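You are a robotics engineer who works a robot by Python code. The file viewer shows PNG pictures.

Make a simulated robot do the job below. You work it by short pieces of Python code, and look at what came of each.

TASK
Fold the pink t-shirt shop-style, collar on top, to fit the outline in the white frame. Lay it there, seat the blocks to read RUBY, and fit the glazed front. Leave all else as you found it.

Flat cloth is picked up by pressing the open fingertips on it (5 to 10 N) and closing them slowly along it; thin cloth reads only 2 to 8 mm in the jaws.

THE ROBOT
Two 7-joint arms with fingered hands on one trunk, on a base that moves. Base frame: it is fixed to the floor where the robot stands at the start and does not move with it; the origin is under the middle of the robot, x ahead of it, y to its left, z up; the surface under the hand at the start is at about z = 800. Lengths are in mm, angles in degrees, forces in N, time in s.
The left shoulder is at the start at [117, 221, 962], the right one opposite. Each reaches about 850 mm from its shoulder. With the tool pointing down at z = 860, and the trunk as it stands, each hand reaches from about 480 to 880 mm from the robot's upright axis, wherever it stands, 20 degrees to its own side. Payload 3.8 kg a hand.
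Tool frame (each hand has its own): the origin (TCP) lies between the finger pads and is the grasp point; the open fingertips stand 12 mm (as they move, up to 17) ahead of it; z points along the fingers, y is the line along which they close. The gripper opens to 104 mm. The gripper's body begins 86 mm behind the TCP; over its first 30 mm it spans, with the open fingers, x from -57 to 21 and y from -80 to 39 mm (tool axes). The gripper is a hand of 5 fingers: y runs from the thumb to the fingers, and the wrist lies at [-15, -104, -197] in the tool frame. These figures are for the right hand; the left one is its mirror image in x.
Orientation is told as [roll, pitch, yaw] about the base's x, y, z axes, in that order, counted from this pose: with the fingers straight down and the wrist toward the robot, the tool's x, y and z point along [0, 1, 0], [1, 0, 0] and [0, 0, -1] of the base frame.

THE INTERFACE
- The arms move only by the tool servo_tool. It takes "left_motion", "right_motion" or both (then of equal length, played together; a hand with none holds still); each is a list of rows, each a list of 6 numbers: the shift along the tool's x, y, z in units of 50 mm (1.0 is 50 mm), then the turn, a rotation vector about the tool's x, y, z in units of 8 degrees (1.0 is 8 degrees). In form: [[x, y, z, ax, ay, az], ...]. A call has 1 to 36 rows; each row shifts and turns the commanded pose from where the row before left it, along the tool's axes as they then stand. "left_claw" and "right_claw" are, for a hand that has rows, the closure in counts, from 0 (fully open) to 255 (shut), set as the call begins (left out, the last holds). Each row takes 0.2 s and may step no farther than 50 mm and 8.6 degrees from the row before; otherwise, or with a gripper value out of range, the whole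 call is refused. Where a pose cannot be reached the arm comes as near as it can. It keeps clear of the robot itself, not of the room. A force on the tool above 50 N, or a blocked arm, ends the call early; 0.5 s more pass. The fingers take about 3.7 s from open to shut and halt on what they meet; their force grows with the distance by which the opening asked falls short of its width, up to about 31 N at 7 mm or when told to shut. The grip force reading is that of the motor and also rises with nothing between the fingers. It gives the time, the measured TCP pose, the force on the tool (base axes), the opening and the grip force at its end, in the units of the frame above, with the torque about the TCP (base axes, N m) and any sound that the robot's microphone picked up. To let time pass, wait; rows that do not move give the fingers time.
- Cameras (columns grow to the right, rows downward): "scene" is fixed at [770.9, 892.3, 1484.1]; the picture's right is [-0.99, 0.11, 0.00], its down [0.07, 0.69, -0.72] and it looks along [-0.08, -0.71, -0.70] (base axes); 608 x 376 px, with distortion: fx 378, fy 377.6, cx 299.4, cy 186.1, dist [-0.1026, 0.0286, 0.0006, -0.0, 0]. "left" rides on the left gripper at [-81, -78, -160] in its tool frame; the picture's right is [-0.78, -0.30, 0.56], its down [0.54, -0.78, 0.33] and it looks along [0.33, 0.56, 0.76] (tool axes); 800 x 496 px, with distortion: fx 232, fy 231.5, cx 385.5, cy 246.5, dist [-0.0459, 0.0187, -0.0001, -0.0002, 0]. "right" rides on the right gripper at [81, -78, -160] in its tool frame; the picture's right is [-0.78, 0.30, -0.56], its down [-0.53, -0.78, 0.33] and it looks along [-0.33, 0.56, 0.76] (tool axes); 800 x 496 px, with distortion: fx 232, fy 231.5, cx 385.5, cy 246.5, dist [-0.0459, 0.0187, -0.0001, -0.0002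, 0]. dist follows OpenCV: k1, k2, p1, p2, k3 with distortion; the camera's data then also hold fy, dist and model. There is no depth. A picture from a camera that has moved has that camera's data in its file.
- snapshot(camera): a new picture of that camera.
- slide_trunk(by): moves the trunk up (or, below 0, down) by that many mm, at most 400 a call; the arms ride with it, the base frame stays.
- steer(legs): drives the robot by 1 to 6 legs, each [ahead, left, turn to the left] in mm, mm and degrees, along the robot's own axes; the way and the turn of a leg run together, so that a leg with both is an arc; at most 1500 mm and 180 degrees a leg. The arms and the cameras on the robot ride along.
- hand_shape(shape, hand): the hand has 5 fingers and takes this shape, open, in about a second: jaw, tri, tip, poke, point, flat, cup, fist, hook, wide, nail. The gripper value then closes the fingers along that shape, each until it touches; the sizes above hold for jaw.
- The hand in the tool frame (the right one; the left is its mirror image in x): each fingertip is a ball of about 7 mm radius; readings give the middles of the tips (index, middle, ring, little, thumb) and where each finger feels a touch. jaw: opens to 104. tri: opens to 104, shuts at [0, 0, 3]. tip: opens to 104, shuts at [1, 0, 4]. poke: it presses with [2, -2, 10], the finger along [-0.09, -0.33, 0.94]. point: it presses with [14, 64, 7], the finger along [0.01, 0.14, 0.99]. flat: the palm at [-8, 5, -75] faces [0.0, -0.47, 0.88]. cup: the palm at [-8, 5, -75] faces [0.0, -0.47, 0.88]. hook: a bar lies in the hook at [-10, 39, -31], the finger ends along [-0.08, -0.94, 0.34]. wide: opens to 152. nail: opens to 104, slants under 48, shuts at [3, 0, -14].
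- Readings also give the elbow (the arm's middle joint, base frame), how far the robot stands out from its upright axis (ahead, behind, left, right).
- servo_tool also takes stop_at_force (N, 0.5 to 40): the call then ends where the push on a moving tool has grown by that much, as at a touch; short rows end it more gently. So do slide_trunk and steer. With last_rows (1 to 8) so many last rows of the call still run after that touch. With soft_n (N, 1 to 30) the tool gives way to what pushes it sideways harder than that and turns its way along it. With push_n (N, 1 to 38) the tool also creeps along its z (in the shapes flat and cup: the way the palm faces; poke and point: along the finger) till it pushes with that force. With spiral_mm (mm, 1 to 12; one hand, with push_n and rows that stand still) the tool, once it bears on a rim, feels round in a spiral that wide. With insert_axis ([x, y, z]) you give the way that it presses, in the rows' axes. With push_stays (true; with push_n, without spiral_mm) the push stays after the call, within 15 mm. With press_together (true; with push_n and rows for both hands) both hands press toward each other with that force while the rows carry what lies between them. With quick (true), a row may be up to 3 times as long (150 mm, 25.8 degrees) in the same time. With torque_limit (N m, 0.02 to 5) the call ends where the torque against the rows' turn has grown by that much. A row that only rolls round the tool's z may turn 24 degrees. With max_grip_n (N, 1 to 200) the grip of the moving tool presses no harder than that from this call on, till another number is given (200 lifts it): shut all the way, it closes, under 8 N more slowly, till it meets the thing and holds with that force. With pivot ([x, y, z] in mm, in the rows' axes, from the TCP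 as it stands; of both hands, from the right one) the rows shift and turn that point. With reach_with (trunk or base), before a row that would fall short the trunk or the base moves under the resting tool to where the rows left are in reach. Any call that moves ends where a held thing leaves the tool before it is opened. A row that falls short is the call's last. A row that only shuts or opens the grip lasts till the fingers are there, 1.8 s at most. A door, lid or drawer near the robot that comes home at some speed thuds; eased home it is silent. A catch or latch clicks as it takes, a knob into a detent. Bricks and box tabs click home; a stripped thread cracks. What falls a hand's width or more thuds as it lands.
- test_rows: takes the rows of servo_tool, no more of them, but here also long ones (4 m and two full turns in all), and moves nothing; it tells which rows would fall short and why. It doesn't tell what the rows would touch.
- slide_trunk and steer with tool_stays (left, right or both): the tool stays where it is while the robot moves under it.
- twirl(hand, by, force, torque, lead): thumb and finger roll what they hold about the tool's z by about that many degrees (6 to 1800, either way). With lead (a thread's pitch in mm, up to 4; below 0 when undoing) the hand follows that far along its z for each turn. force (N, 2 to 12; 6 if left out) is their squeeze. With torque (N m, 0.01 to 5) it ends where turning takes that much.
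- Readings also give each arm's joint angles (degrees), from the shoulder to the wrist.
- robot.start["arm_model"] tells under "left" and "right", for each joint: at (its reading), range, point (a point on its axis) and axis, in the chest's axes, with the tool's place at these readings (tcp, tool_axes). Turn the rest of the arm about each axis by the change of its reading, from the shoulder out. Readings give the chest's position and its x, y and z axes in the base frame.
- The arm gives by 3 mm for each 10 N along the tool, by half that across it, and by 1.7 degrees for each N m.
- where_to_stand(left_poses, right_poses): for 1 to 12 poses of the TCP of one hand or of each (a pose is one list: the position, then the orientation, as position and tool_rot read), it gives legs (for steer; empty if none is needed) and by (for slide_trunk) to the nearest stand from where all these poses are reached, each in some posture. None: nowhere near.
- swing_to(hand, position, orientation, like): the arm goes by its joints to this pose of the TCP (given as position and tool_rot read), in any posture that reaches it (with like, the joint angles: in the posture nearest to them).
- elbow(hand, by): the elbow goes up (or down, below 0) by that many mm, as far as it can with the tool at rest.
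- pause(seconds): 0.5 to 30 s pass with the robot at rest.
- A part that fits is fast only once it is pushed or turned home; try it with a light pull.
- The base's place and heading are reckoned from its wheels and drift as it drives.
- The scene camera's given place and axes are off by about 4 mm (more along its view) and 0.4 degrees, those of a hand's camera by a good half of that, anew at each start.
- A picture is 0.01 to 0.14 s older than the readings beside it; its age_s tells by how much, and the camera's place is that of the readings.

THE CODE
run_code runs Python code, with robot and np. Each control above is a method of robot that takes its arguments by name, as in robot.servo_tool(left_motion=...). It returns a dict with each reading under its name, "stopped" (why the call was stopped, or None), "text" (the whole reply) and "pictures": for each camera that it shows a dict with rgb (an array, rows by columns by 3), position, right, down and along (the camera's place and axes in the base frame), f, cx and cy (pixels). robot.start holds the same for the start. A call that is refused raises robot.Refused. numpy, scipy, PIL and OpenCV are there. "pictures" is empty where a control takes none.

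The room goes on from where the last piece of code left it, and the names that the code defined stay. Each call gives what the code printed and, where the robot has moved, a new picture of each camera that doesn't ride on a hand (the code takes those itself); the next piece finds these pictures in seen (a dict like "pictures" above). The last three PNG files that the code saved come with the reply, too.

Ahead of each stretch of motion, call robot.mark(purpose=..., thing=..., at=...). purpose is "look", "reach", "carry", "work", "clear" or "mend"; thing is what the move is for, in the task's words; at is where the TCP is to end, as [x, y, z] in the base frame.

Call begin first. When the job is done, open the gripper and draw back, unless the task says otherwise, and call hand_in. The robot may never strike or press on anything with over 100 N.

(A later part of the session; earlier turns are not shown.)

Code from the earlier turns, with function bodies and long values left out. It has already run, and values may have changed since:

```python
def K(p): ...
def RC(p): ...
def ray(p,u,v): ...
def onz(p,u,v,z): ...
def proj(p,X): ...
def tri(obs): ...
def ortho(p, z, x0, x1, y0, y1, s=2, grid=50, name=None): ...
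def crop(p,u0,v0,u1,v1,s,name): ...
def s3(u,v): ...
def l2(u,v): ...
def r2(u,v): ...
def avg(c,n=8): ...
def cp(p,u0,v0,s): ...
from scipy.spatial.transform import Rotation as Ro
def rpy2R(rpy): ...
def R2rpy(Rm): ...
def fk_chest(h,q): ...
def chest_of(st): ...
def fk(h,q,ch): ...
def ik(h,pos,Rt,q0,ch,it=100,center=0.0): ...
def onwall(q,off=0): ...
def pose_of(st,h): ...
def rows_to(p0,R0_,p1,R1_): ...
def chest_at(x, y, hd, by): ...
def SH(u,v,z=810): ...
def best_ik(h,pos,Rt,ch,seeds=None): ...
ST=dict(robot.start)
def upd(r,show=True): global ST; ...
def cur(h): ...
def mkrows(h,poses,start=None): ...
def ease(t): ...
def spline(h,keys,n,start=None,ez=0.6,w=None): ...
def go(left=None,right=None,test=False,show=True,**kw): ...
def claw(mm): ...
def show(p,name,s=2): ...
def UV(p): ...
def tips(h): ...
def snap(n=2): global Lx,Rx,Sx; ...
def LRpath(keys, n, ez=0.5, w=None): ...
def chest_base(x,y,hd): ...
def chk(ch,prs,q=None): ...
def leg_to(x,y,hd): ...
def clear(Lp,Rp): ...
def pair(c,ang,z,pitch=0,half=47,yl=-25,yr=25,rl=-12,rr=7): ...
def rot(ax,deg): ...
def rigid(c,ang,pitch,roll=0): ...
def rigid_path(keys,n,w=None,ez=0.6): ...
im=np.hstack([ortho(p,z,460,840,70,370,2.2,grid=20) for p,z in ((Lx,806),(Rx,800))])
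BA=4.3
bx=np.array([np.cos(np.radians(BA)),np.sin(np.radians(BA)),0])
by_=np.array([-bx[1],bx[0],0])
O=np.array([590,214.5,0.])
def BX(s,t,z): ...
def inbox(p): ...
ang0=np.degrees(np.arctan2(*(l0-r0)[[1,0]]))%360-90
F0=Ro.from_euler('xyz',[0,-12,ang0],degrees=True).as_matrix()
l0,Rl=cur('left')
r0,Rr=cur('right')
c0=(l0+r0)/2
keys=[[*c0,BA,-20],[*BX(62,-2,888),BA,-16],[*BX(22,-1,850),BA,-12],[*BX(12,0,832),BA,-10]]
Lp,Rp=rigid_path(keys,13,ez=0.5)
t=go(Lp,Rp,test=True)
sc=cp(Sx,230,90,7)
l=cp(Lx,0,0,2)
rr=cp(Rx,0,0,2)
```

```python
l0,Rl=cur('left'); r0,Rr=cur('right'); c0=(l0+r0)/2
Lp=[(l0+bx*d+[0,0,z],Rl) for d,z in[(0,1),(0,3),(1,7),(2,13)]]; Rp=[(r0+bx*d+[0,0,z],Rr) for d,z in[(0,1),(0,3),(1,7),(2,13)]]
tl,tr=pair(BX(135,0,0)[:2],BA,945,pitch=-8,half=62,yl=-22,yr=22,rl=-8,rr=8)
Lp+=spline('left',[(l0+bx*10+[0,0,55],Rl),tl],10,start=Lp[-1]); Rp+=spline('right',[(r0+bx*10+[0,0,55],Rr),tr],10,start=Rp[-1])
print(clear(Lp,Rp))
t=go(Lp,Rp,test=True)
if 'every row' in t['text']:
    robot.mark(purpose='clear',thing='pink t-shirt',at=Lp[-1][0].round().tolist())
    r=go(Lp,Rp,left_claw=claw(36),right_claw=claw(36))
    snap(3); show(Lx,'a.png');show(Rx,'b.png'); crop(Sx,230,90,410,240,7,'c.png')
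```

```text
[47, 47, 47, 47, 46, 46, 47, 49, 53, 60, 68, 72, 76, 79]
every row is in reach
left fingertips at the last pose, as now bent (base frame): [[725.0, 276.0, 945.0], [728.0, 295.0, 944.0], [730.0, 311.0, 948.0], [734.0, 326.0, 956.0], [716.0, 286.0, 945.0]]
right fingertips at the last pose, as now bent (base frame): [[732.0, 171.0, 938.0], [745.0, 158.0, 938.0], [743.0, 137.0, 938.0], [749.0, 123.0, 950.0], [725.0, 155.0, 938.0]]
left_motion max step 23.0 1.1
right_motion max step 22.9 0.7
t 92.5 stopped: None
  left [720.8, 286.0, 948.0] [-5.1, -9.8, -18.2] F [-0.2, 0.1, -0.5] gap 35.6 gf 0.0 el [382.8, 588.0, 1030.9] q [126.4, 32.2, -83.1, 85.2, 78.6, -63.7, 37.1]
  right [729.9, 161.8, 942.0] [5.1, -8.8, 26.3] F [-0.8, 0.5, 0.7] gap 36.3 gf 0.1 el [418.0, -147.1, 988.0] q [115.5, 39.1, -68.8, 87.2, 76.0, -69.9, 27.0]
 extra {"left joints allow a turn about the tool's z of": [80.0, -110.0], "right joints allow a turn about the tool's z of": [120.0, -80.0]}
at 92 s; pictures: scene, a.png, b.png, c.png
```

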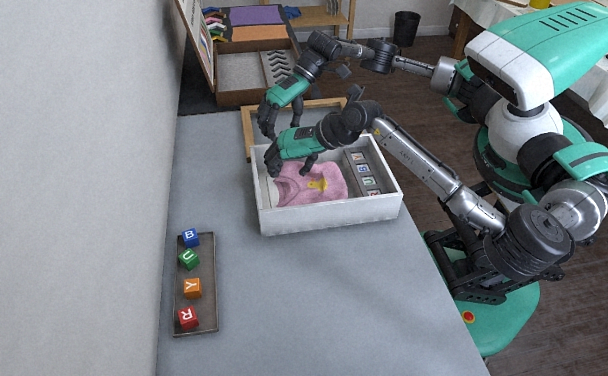

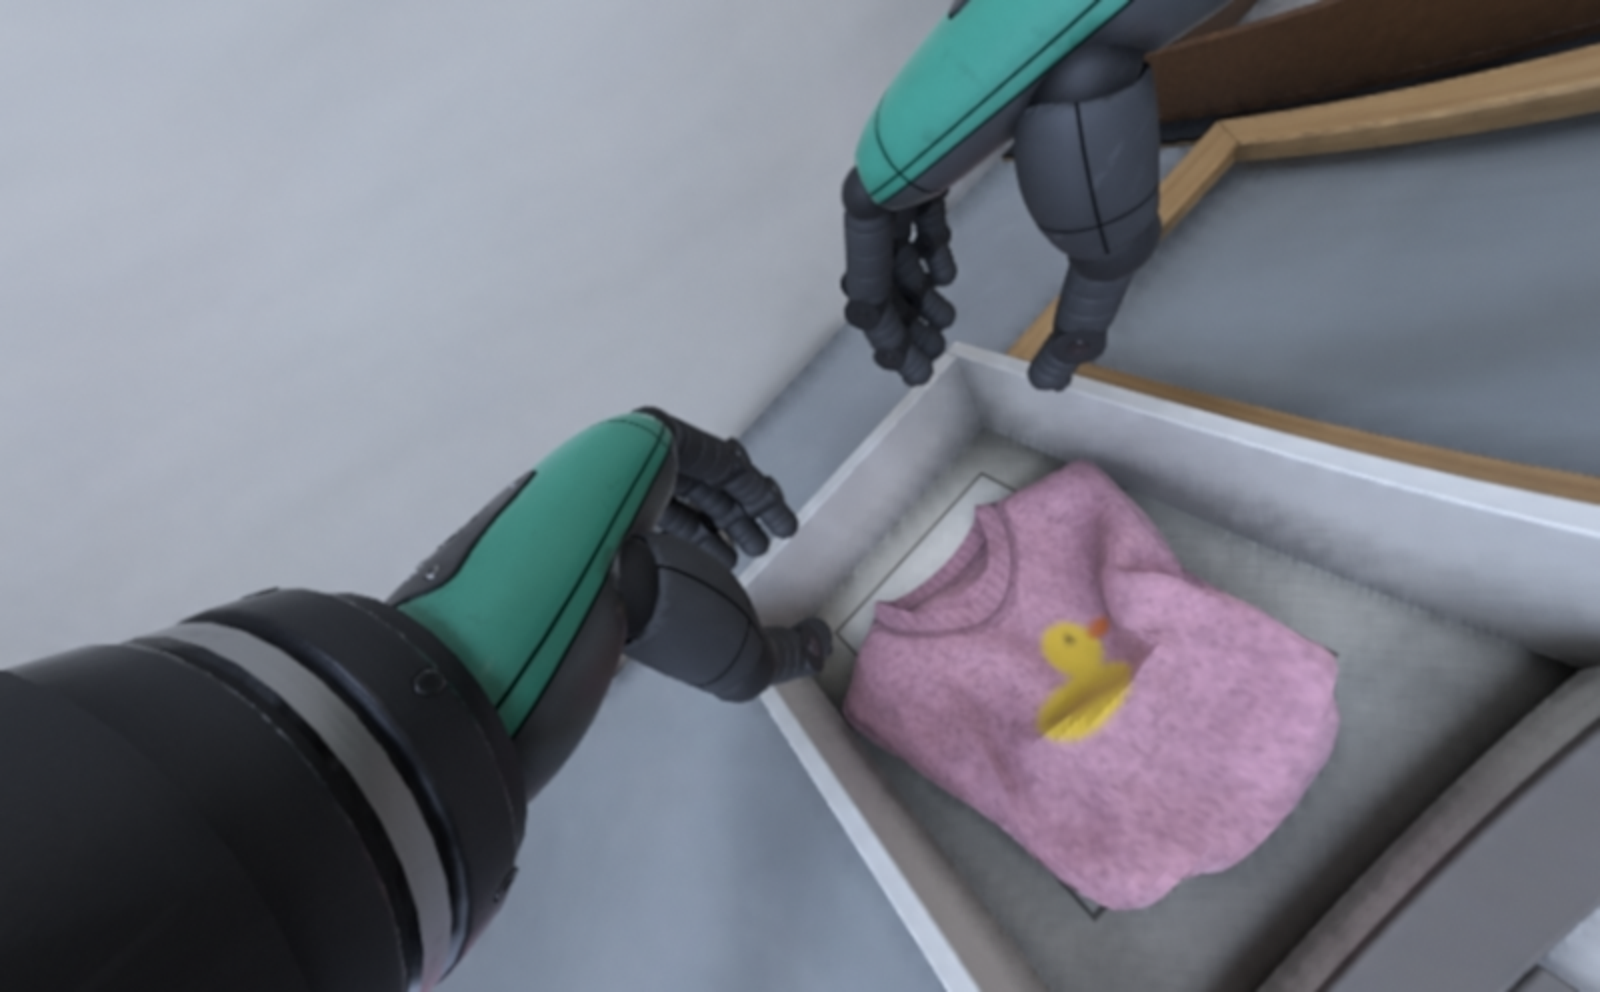

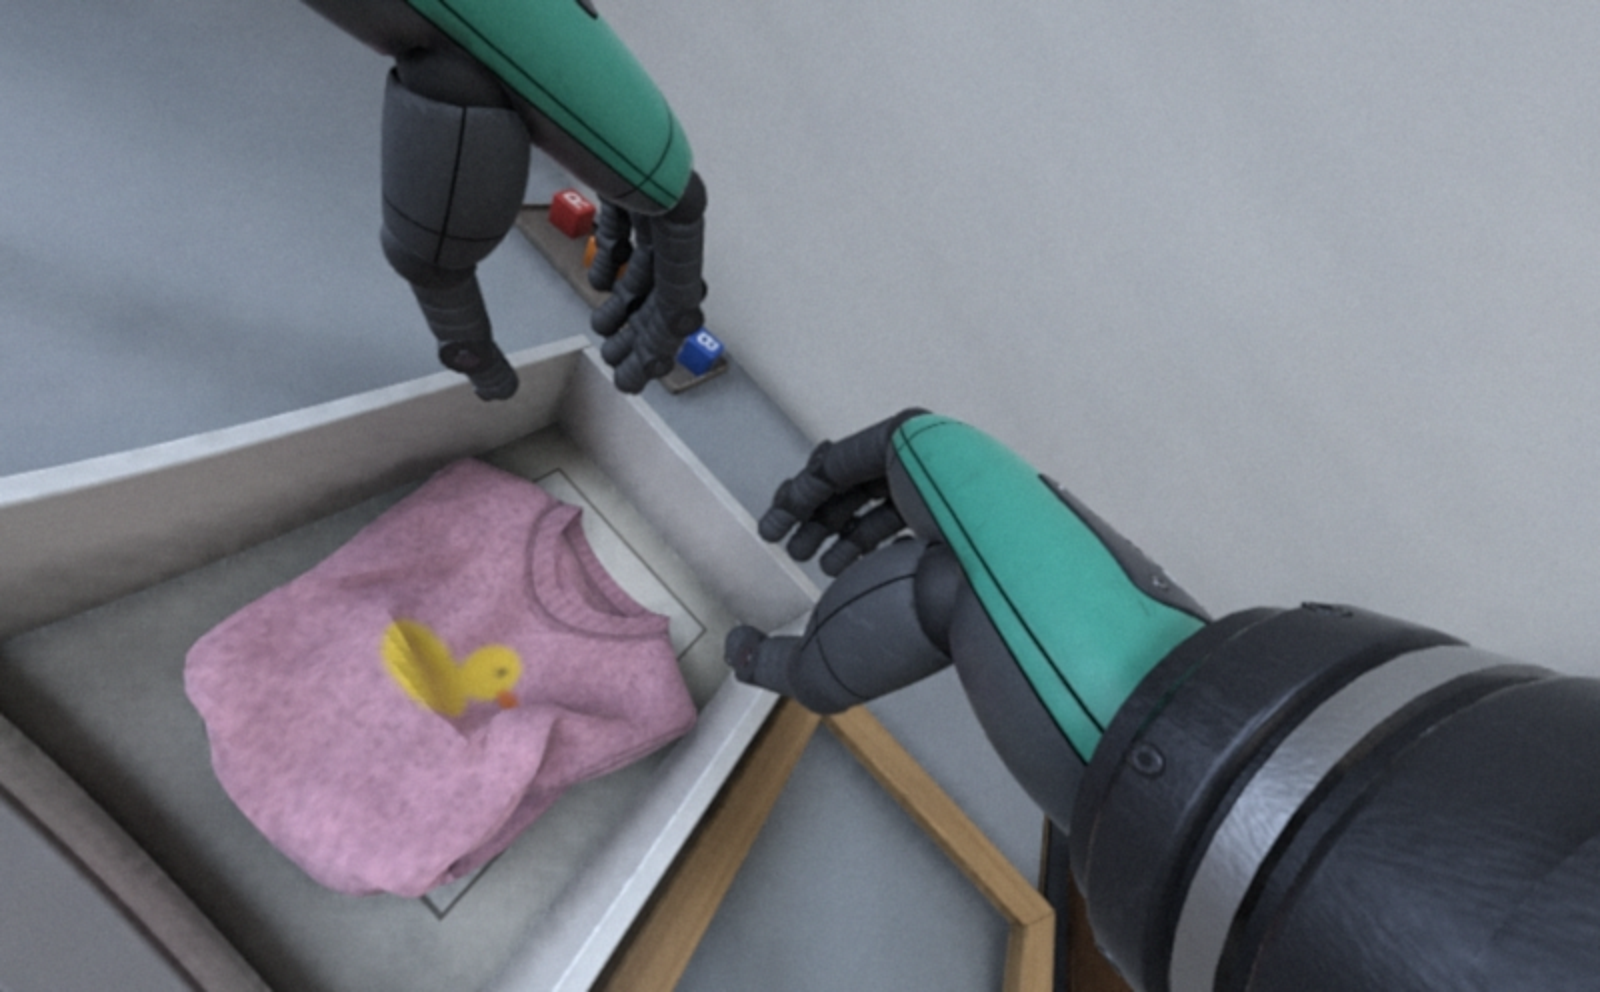

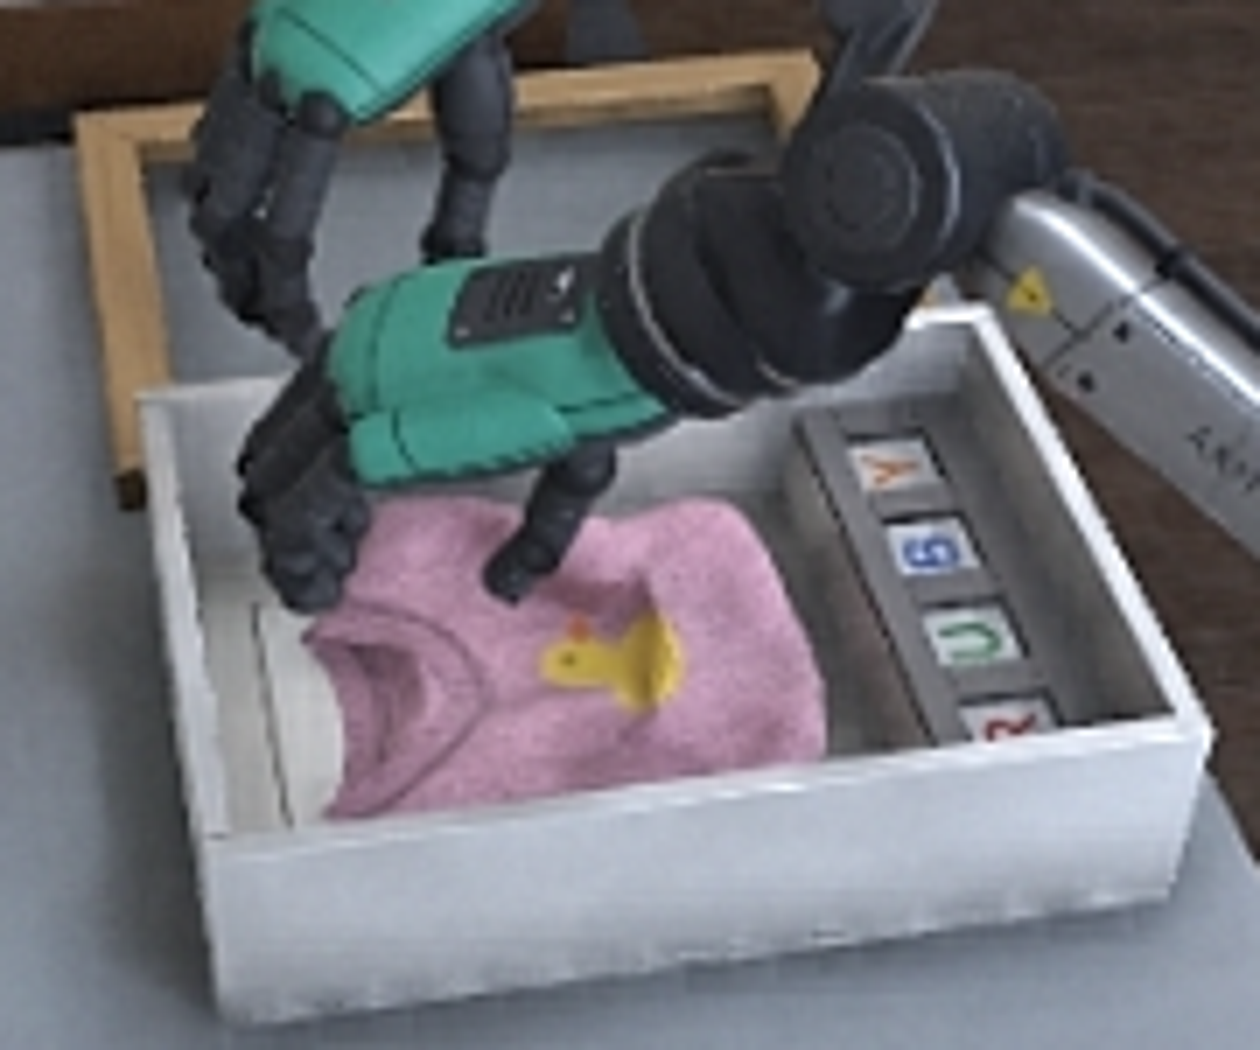

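```python
snap(6)
print(ST['text'])
show(Sx,'S.png'); show(Lx,'L.png'); show(Rx,'R.png')
import inspect
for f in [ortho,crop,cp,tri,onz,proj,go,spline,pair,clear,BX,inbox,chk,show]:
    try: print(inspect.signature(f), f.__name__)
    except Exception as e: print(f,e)
```

```text
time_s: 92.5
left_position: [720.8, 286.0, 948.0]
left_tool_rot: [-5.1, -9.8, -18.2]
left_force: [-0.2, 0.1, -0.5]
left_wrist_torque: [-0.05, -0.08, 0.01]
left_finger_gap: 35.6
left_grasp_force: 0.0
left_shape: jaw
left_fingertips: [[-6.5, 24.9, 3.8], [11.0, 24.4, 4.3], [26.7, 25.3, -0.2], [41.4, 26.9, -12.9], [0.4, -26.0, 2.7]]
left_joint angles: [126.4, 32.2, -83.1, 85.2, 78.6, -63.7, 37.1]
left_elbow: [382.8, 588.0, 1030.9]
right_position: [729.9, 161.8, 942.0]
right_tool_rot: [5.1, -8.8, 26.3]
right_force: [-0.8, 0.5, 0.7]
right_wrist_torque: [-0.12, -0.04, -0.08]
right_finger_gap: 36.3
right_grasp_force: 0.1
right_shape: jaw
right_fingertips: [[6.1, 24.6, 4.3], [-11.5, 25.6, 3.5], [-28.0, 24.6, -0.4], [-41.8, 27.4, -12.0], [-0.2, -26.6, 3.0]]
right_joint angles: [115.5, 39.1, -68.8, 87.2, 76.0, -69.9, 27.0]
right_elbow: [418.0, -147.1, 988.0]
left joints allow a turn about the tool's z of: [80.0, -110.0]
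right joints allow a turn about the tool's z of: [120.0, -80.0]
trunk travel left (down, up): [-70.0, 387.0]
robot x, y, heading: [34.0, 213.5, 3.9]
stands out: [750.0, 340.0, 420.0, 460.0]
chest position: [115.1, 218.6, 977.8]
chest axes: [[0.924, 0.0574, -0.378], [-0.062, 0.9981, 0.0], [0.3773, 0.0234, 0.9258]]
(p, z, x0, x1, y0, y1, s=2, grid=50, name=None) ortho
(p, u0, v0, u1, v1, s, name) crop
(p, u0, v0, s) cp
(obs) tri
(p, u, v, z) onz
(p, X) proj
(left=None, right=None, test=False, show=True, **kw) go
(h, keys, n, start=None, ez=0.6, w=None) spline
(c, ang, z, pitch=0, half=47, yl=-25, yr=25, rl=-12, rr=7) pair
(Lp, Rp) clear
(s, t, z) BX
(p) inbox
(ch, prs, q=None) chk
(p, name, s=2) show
at 92 s; pictures: S.png, L.png, R.png
```

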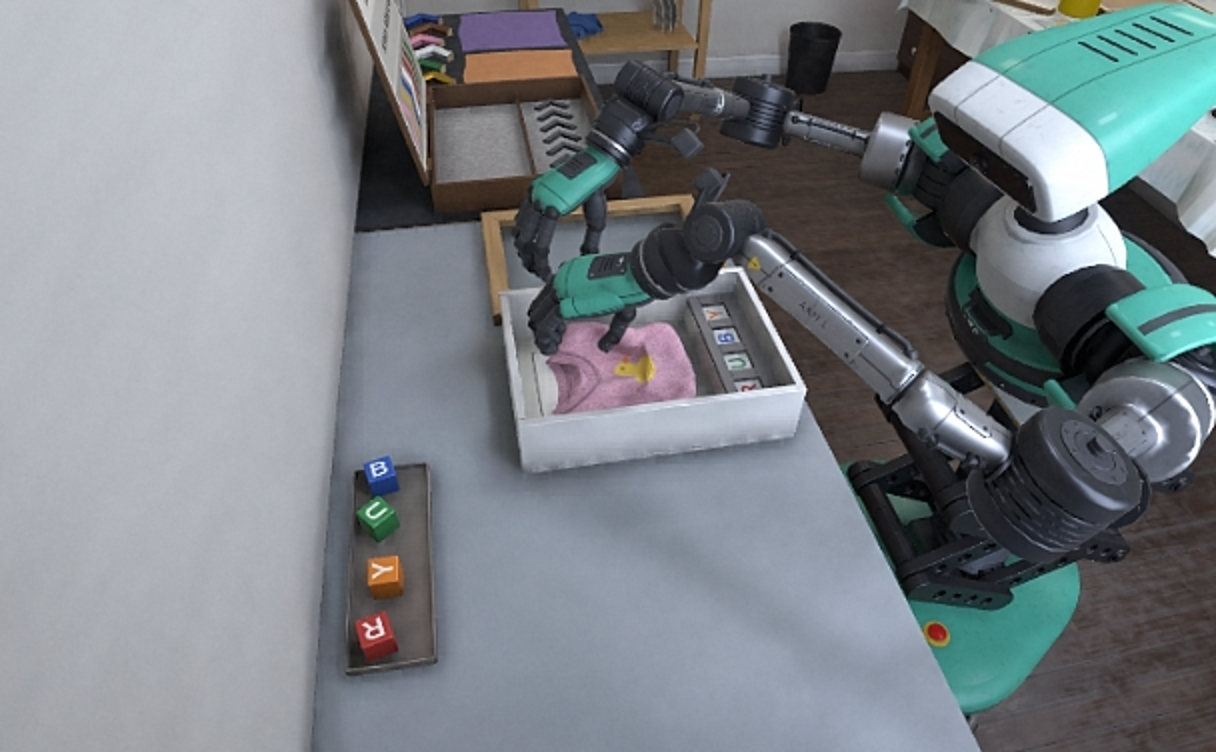

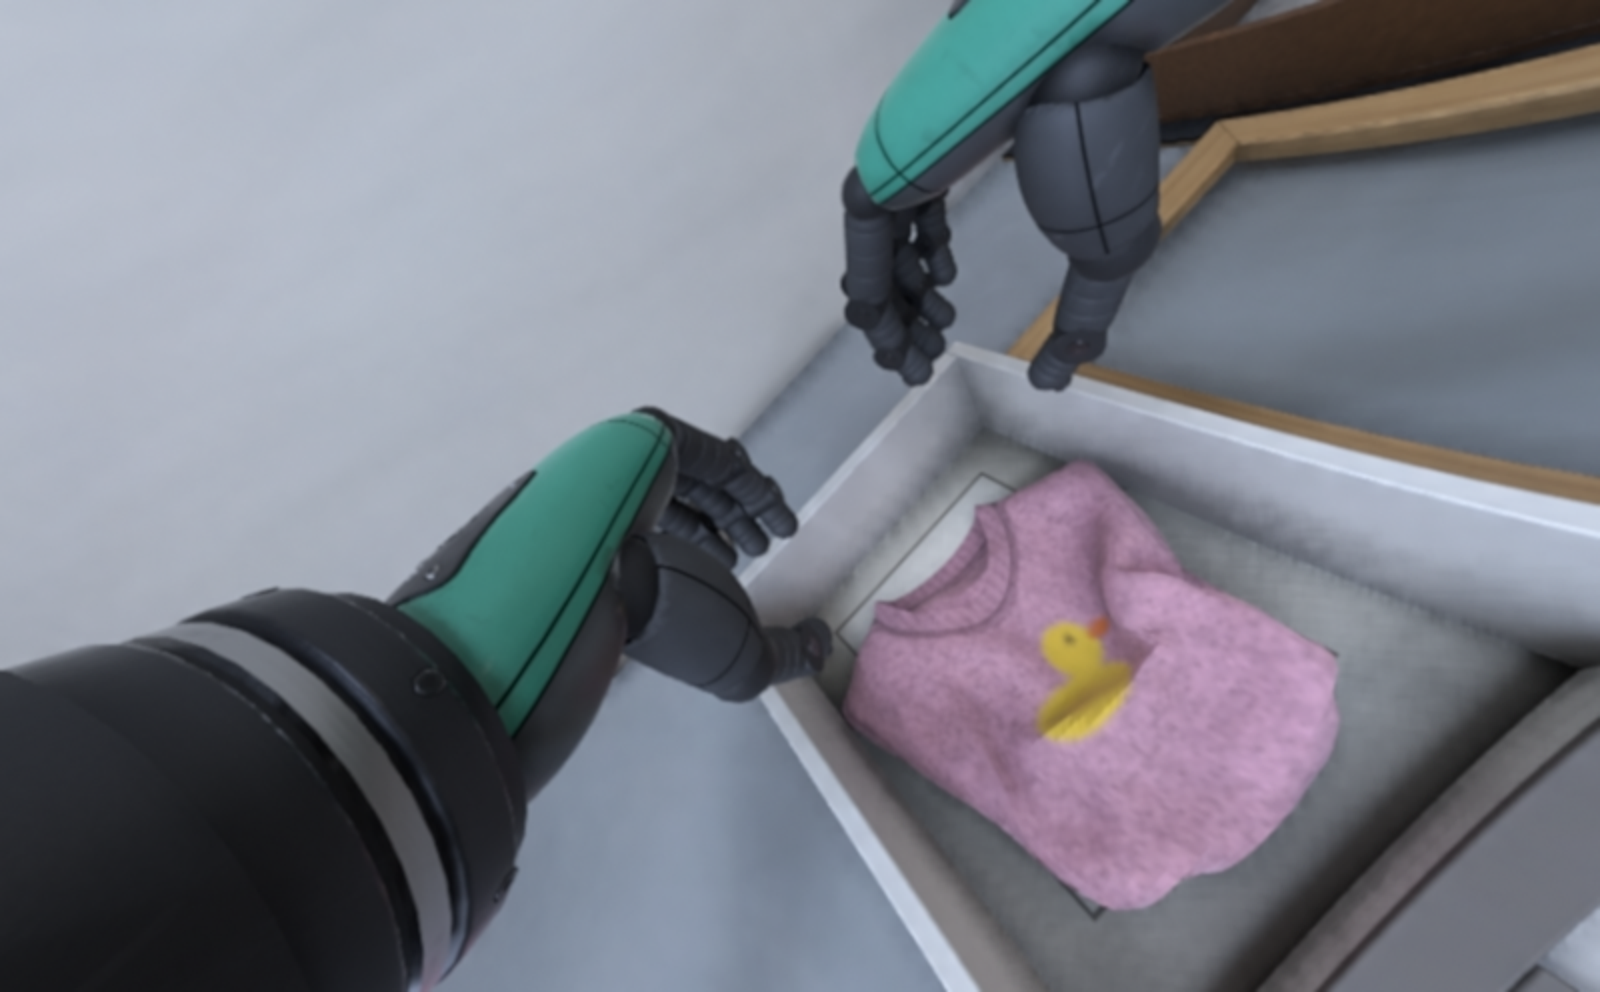

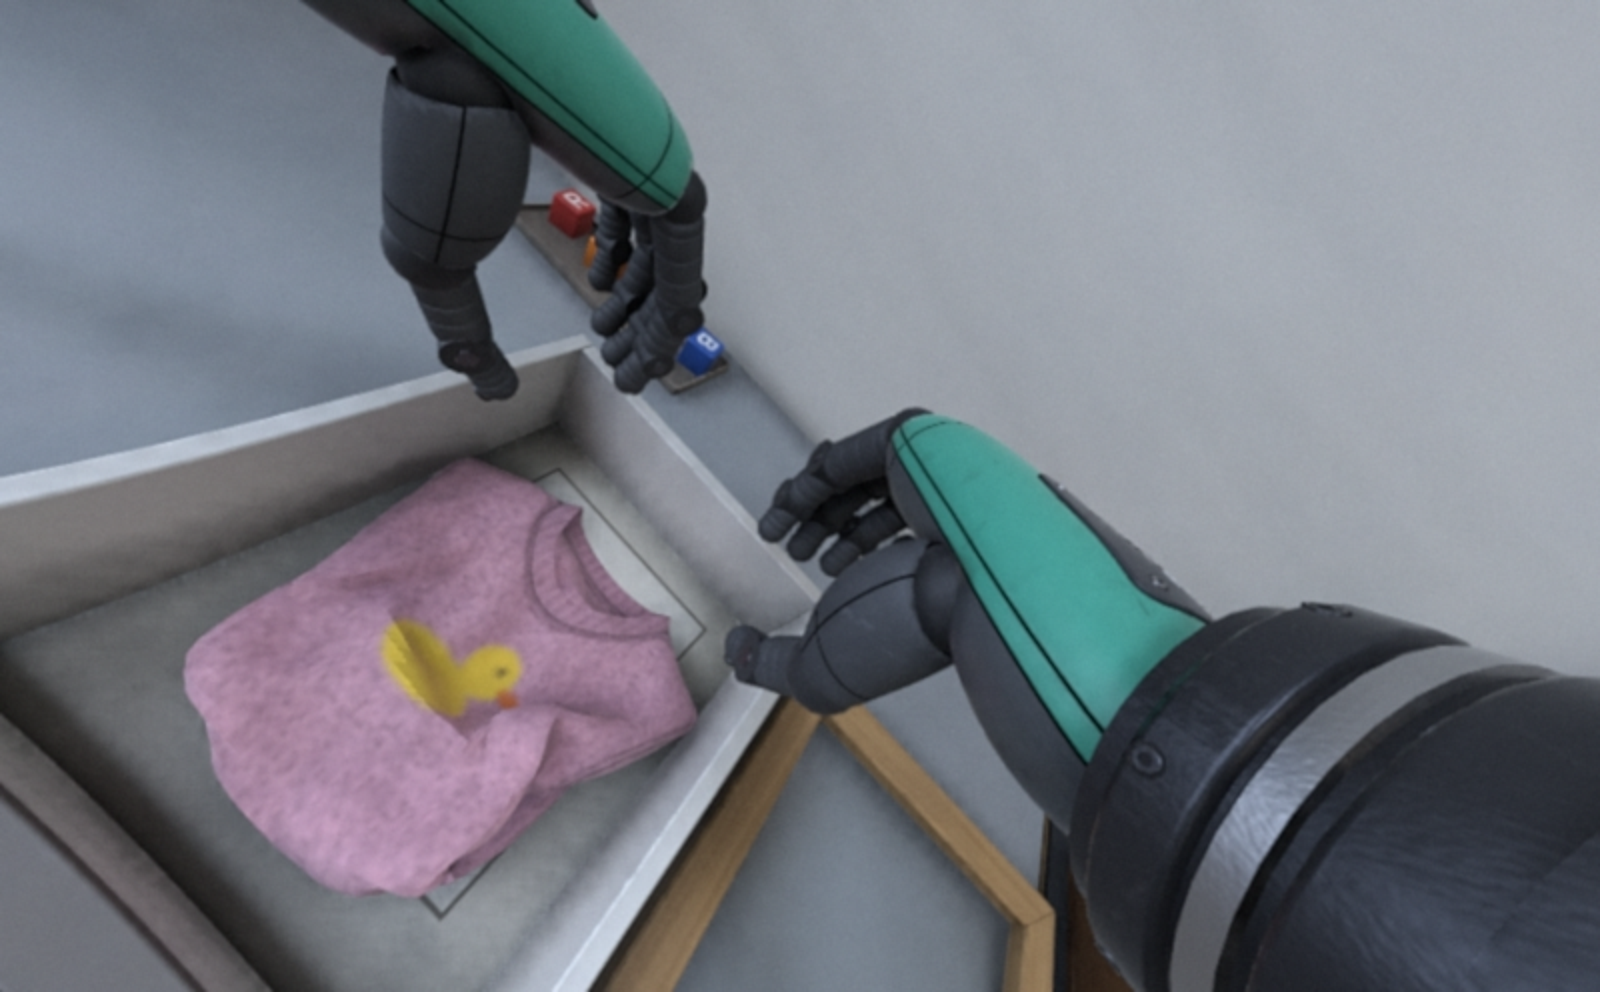

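```python
import cv2
from PIL import Image, ImageDraw
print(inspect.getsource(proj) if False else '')
def projN(p,X):
    d=X-np.array(p['position'])
    zc=d@np.array(p['along']); x=(d@np.array(p['right']))/zc; y=(d@np.array(p['down']))/zc
    k1,k2,p1,p2,k3=p['dist']; r2=x*x+y*y; k=1+k1*r2+k2*r2**2+k3*r2**3
    xd=x*k+2*p1*x*y+p2*(r2+2*x*x); yd=y*k+p1*(r2+2*y*y)+2*p2*x*y
    return p['f']*xd+p['cx'], p['fy']*yd+p['cy']
def boxgrid(s0,s1,t0,t1,sc):
    ss=np.arange(s1,s0,-1/sc); tt=np.arange(t1,t0,-1/sc)
    T,S=np.meshgrid(tt,ss); return S,T
def warpb(p,S,T,Zz,off=(0,0,0)):
    o=BX(0,0,0); e1=BX(1,0,0)-o; e2=BX(0,1,0)-o
    X=o+S[...,None]*e1+T[...,None]*e2+np.array(off); X[...,2]=Zz+off[2]
    u,v=projN(p,X)
    return cv2.remap(np.asarray(p['rgb']).astype(np.float32),u.astype(np.float32),v.astype(np.float32),cv2.INTER_CUBIC)
def gridb(img,s0,s1,t0,t1,sc,step=25):
    im=Image.fromarray(np.clip(img,0,255).astype(np.uint8)); d=ImageDraw.Draw(im)
    for s in range(int(np.ceil(s0/step))*step,int(s1)+1,step):
        y=(s1-s)*sc; d.line([(0,y),(12,y)],fill=(255,255,0)); d.text((14,y-5),str(s),fill=(255,255,0))
        for t in range(int(np.ceil(t0/step))*step,int(t1)+1,step):
            x=(t1-t)*sc; d.ellipse([x-1,y-1,x+1,y+1],fill=(0,255,255))
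    for t in range(int(np.ceil(t0/step))*step,int(t1)+1,step):
        x=(t1-t)*sc; d.text((x-8,2),str(t),fill=(255,255,0))
    d.rectangle([(t1-75)*sc,(s1-180)*sc,(t1+75)*sc,(s1-0)*sc],outline=(0,255,0))
    return np.array(im)
S_,T_=boxgrid(-50,220,-125,125,3)
a=gridb(warpb(Lx,S_,T_,803),-50,220,-125,125,3); b=gridb(warpb(Rx,S_,T_,803),-50,220,-125,125,3)
Image.fromarray(np.hstack([a,b])).save('o803.png')
a=gridb(warpb(Lx,S_,T_,820),-50,220,-125,125,3); b=gridb(warpb(Rx,S_,T_,820),-50,220,-125,125,3)
Image.fromarray(np.hstack([a,b])).save('o820.png')
print(Lx['position'],Rx['position'],inbox(Lx['position']),inbox(Rx['position']))
```

```text
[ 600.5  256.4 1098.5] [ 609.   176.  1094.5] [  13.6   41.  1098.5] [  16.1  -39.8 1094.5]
at 92 s; pictures: o803.png, o820.png
```

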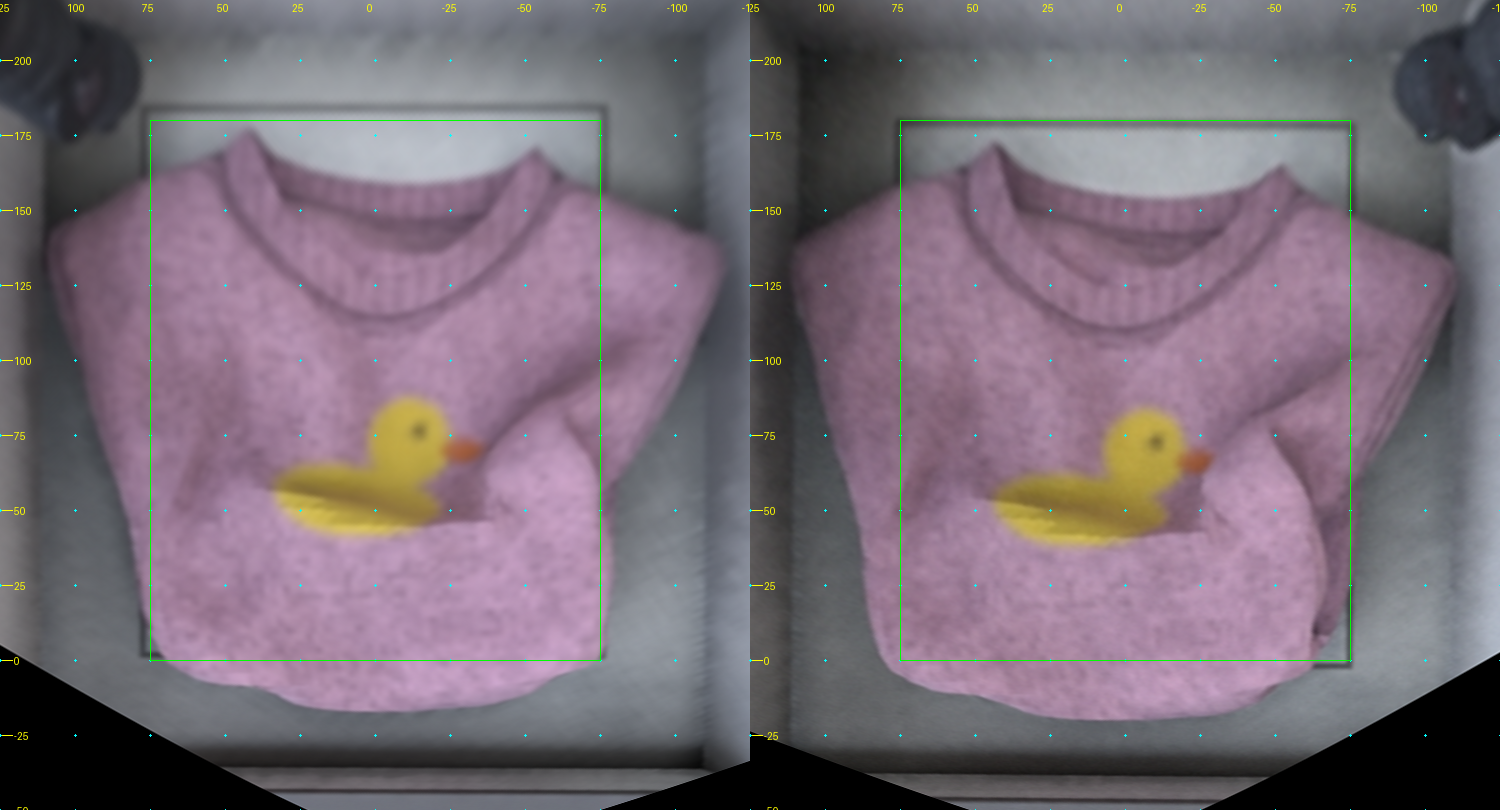

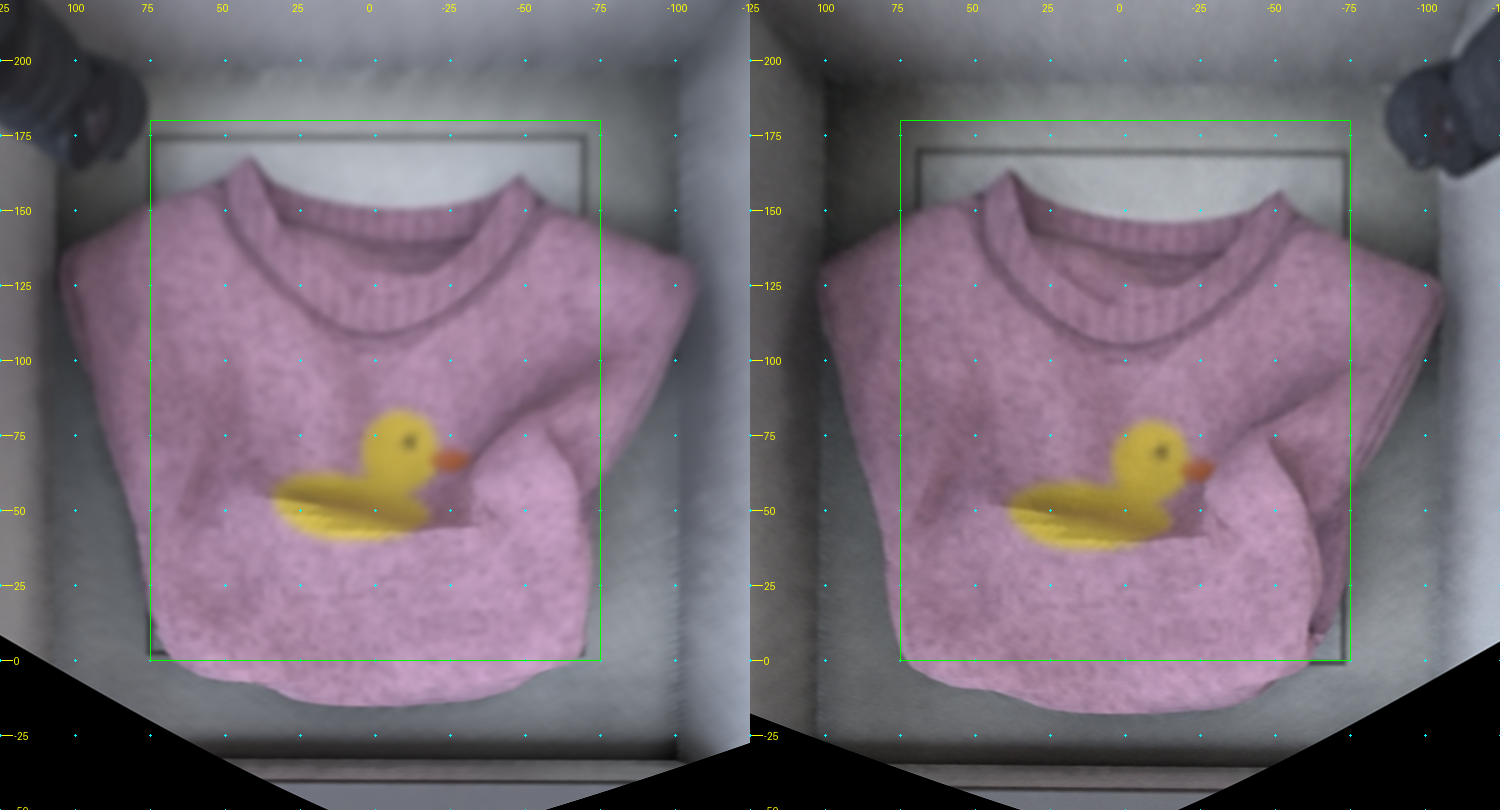

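```python
from scipy import ndimage as ndi
def sweep(pa,pb,offa,offb,s0=-40,s1=200,t0=-120,t1=120,sc=1.5,zs=np.arange(798,865,1.5),win=7):
    S,T=boxgrid(s0,s1,t0,t1,sc); C=[]
    def hp(im):
        g=im.mean(2); g=g-ndi.gaussian_filter(g,4*sc); return g
    for z in zs:
        A=hp(warpb(pa,S,T,z,offa)); B=hp(warpb(pb,S,T,z,offb))
        f=lambda x: ndi.gaussian_filter(x,win*sc/1.5)
        C.append(f(A*B)/np.sqrt(f(A*A)*f(B*B)+1e-6))
    C=np.array(C); return S,T,zs[C.argmax(0)],C.max(0)
e1=BX(1,0,0)-BX(0,0,0)
S,T,H,Q=sweep(Lx,Rx,e1*3.3,e1*-1.3)
import matplotlib
matplotlib.use('Agg'); import matplotlib.pyplot as plt
fig,ax=plt.subplots(1,2,figsize=(16,8))
im=ax[0].imshow(np.where(Q>0.4,H,np.nan),extent=[120,-120,-40,200],cmap='turbo',vmin=800,vmax=855); plt.colorbar(im,ax=ax[0])
Hs=ndi.median_filter(H,15)
ax[1].imshow(np.clip(warpb(Lx,S,T,Hs,e1*3.3),0,255).astype(np.uint8),extent=[120,-120,-40,200])
for a in ax: a.plot([75,75,-75,-75,75],[0,180,180,0,0],'g')
plt.tight_layout(); plt.savefig('h.png',dpi=90); plt.close()
crop(Sx,240,135,400,225,9,'Sc.png')
```

```text
Traceback (most recent call last):
  File "code54", line 13, in <module>
    import matplotlib
ModuleNotFoundError: No module named 'matplotlib'
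at 92 s; pictures: none, as the robot has not moved
```

```python
def hmap(S,T,H,Q,p,off,name,s0=-40,s1=200,t0=-120,t1=120):
    c=cv2.applyColorMap(np.clip((H-800)/55*255,0,255).astype(np.uint8),cv2.COLORMAP_TURBO)[...,::-1].copy(); c[Q<0.4]=0
    Hs=ndi.median_filter(H,15)
    o=warpb(p,S,T,Hs,off)
    c=cv2.resize(c,None,fx=2,fy=2,interpolation=cv2.INTER_NEAREST); o=cv2.resize(o,None,fx=2,fy=2,interpolation=cv2.INTER_CUBIC)
    Image.fromarray(np.hstack([gridb(c,s0,s1,t0,t1,3),gridb(o,s0,s1,t0,t1,3)])).save(name)
    for s in range(180,-21,-20):
        print(s,[int(Hs[int((s1-s)*1.5),int((t1-t)*1.5)])-800 for t in range(100,-101,-20)])
hmap(S,T,H,Q,Lx,e1*3.3,'h.png')
crop(Sx,240,135,400,225,9,'Sc.png')
crop(Rx,80,215,370,470,5,'Rc.png')
```

```text
180 [14, -2, 4, 8, 14, 14, 16, 20, 22, 5, 37]
160 [-1, 1, 10, 44, 5, 37, 40, 44, 11, 5, 5]
140 [11, 20, 19, 20, 16, 7, 28, 19, 20, 22, 13]
120 [16, 23, 26, 25, 23, 19, 23, 23, 26, 31, 28]
100 [17, 28, 26, 26, 23, 19, 23, 23, 25, 37, 23]
80 [17, 26, 29, 23, 25, 19, 19, 40, 44, 25, 25]
60 [16, 22, 34, 26, 13, 20, 23, 44, 46, 29, 19]
40 [17, 23, 34, 31, 26, 8, 38, 40, 41, 13, 10]
20 [13, 29, 31, 31, 31, 31, 44, 41, 47, 22, 17]
0 [-1, 26, 20, 25, 31, 64, 61, 50, 46, 11, -2]
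-20 [34, 1, -2, 8, -2, -2, 26, 32, 13, 61, 31]
at 92 s; pictures: h.png, Sc.png, Rc.png
```

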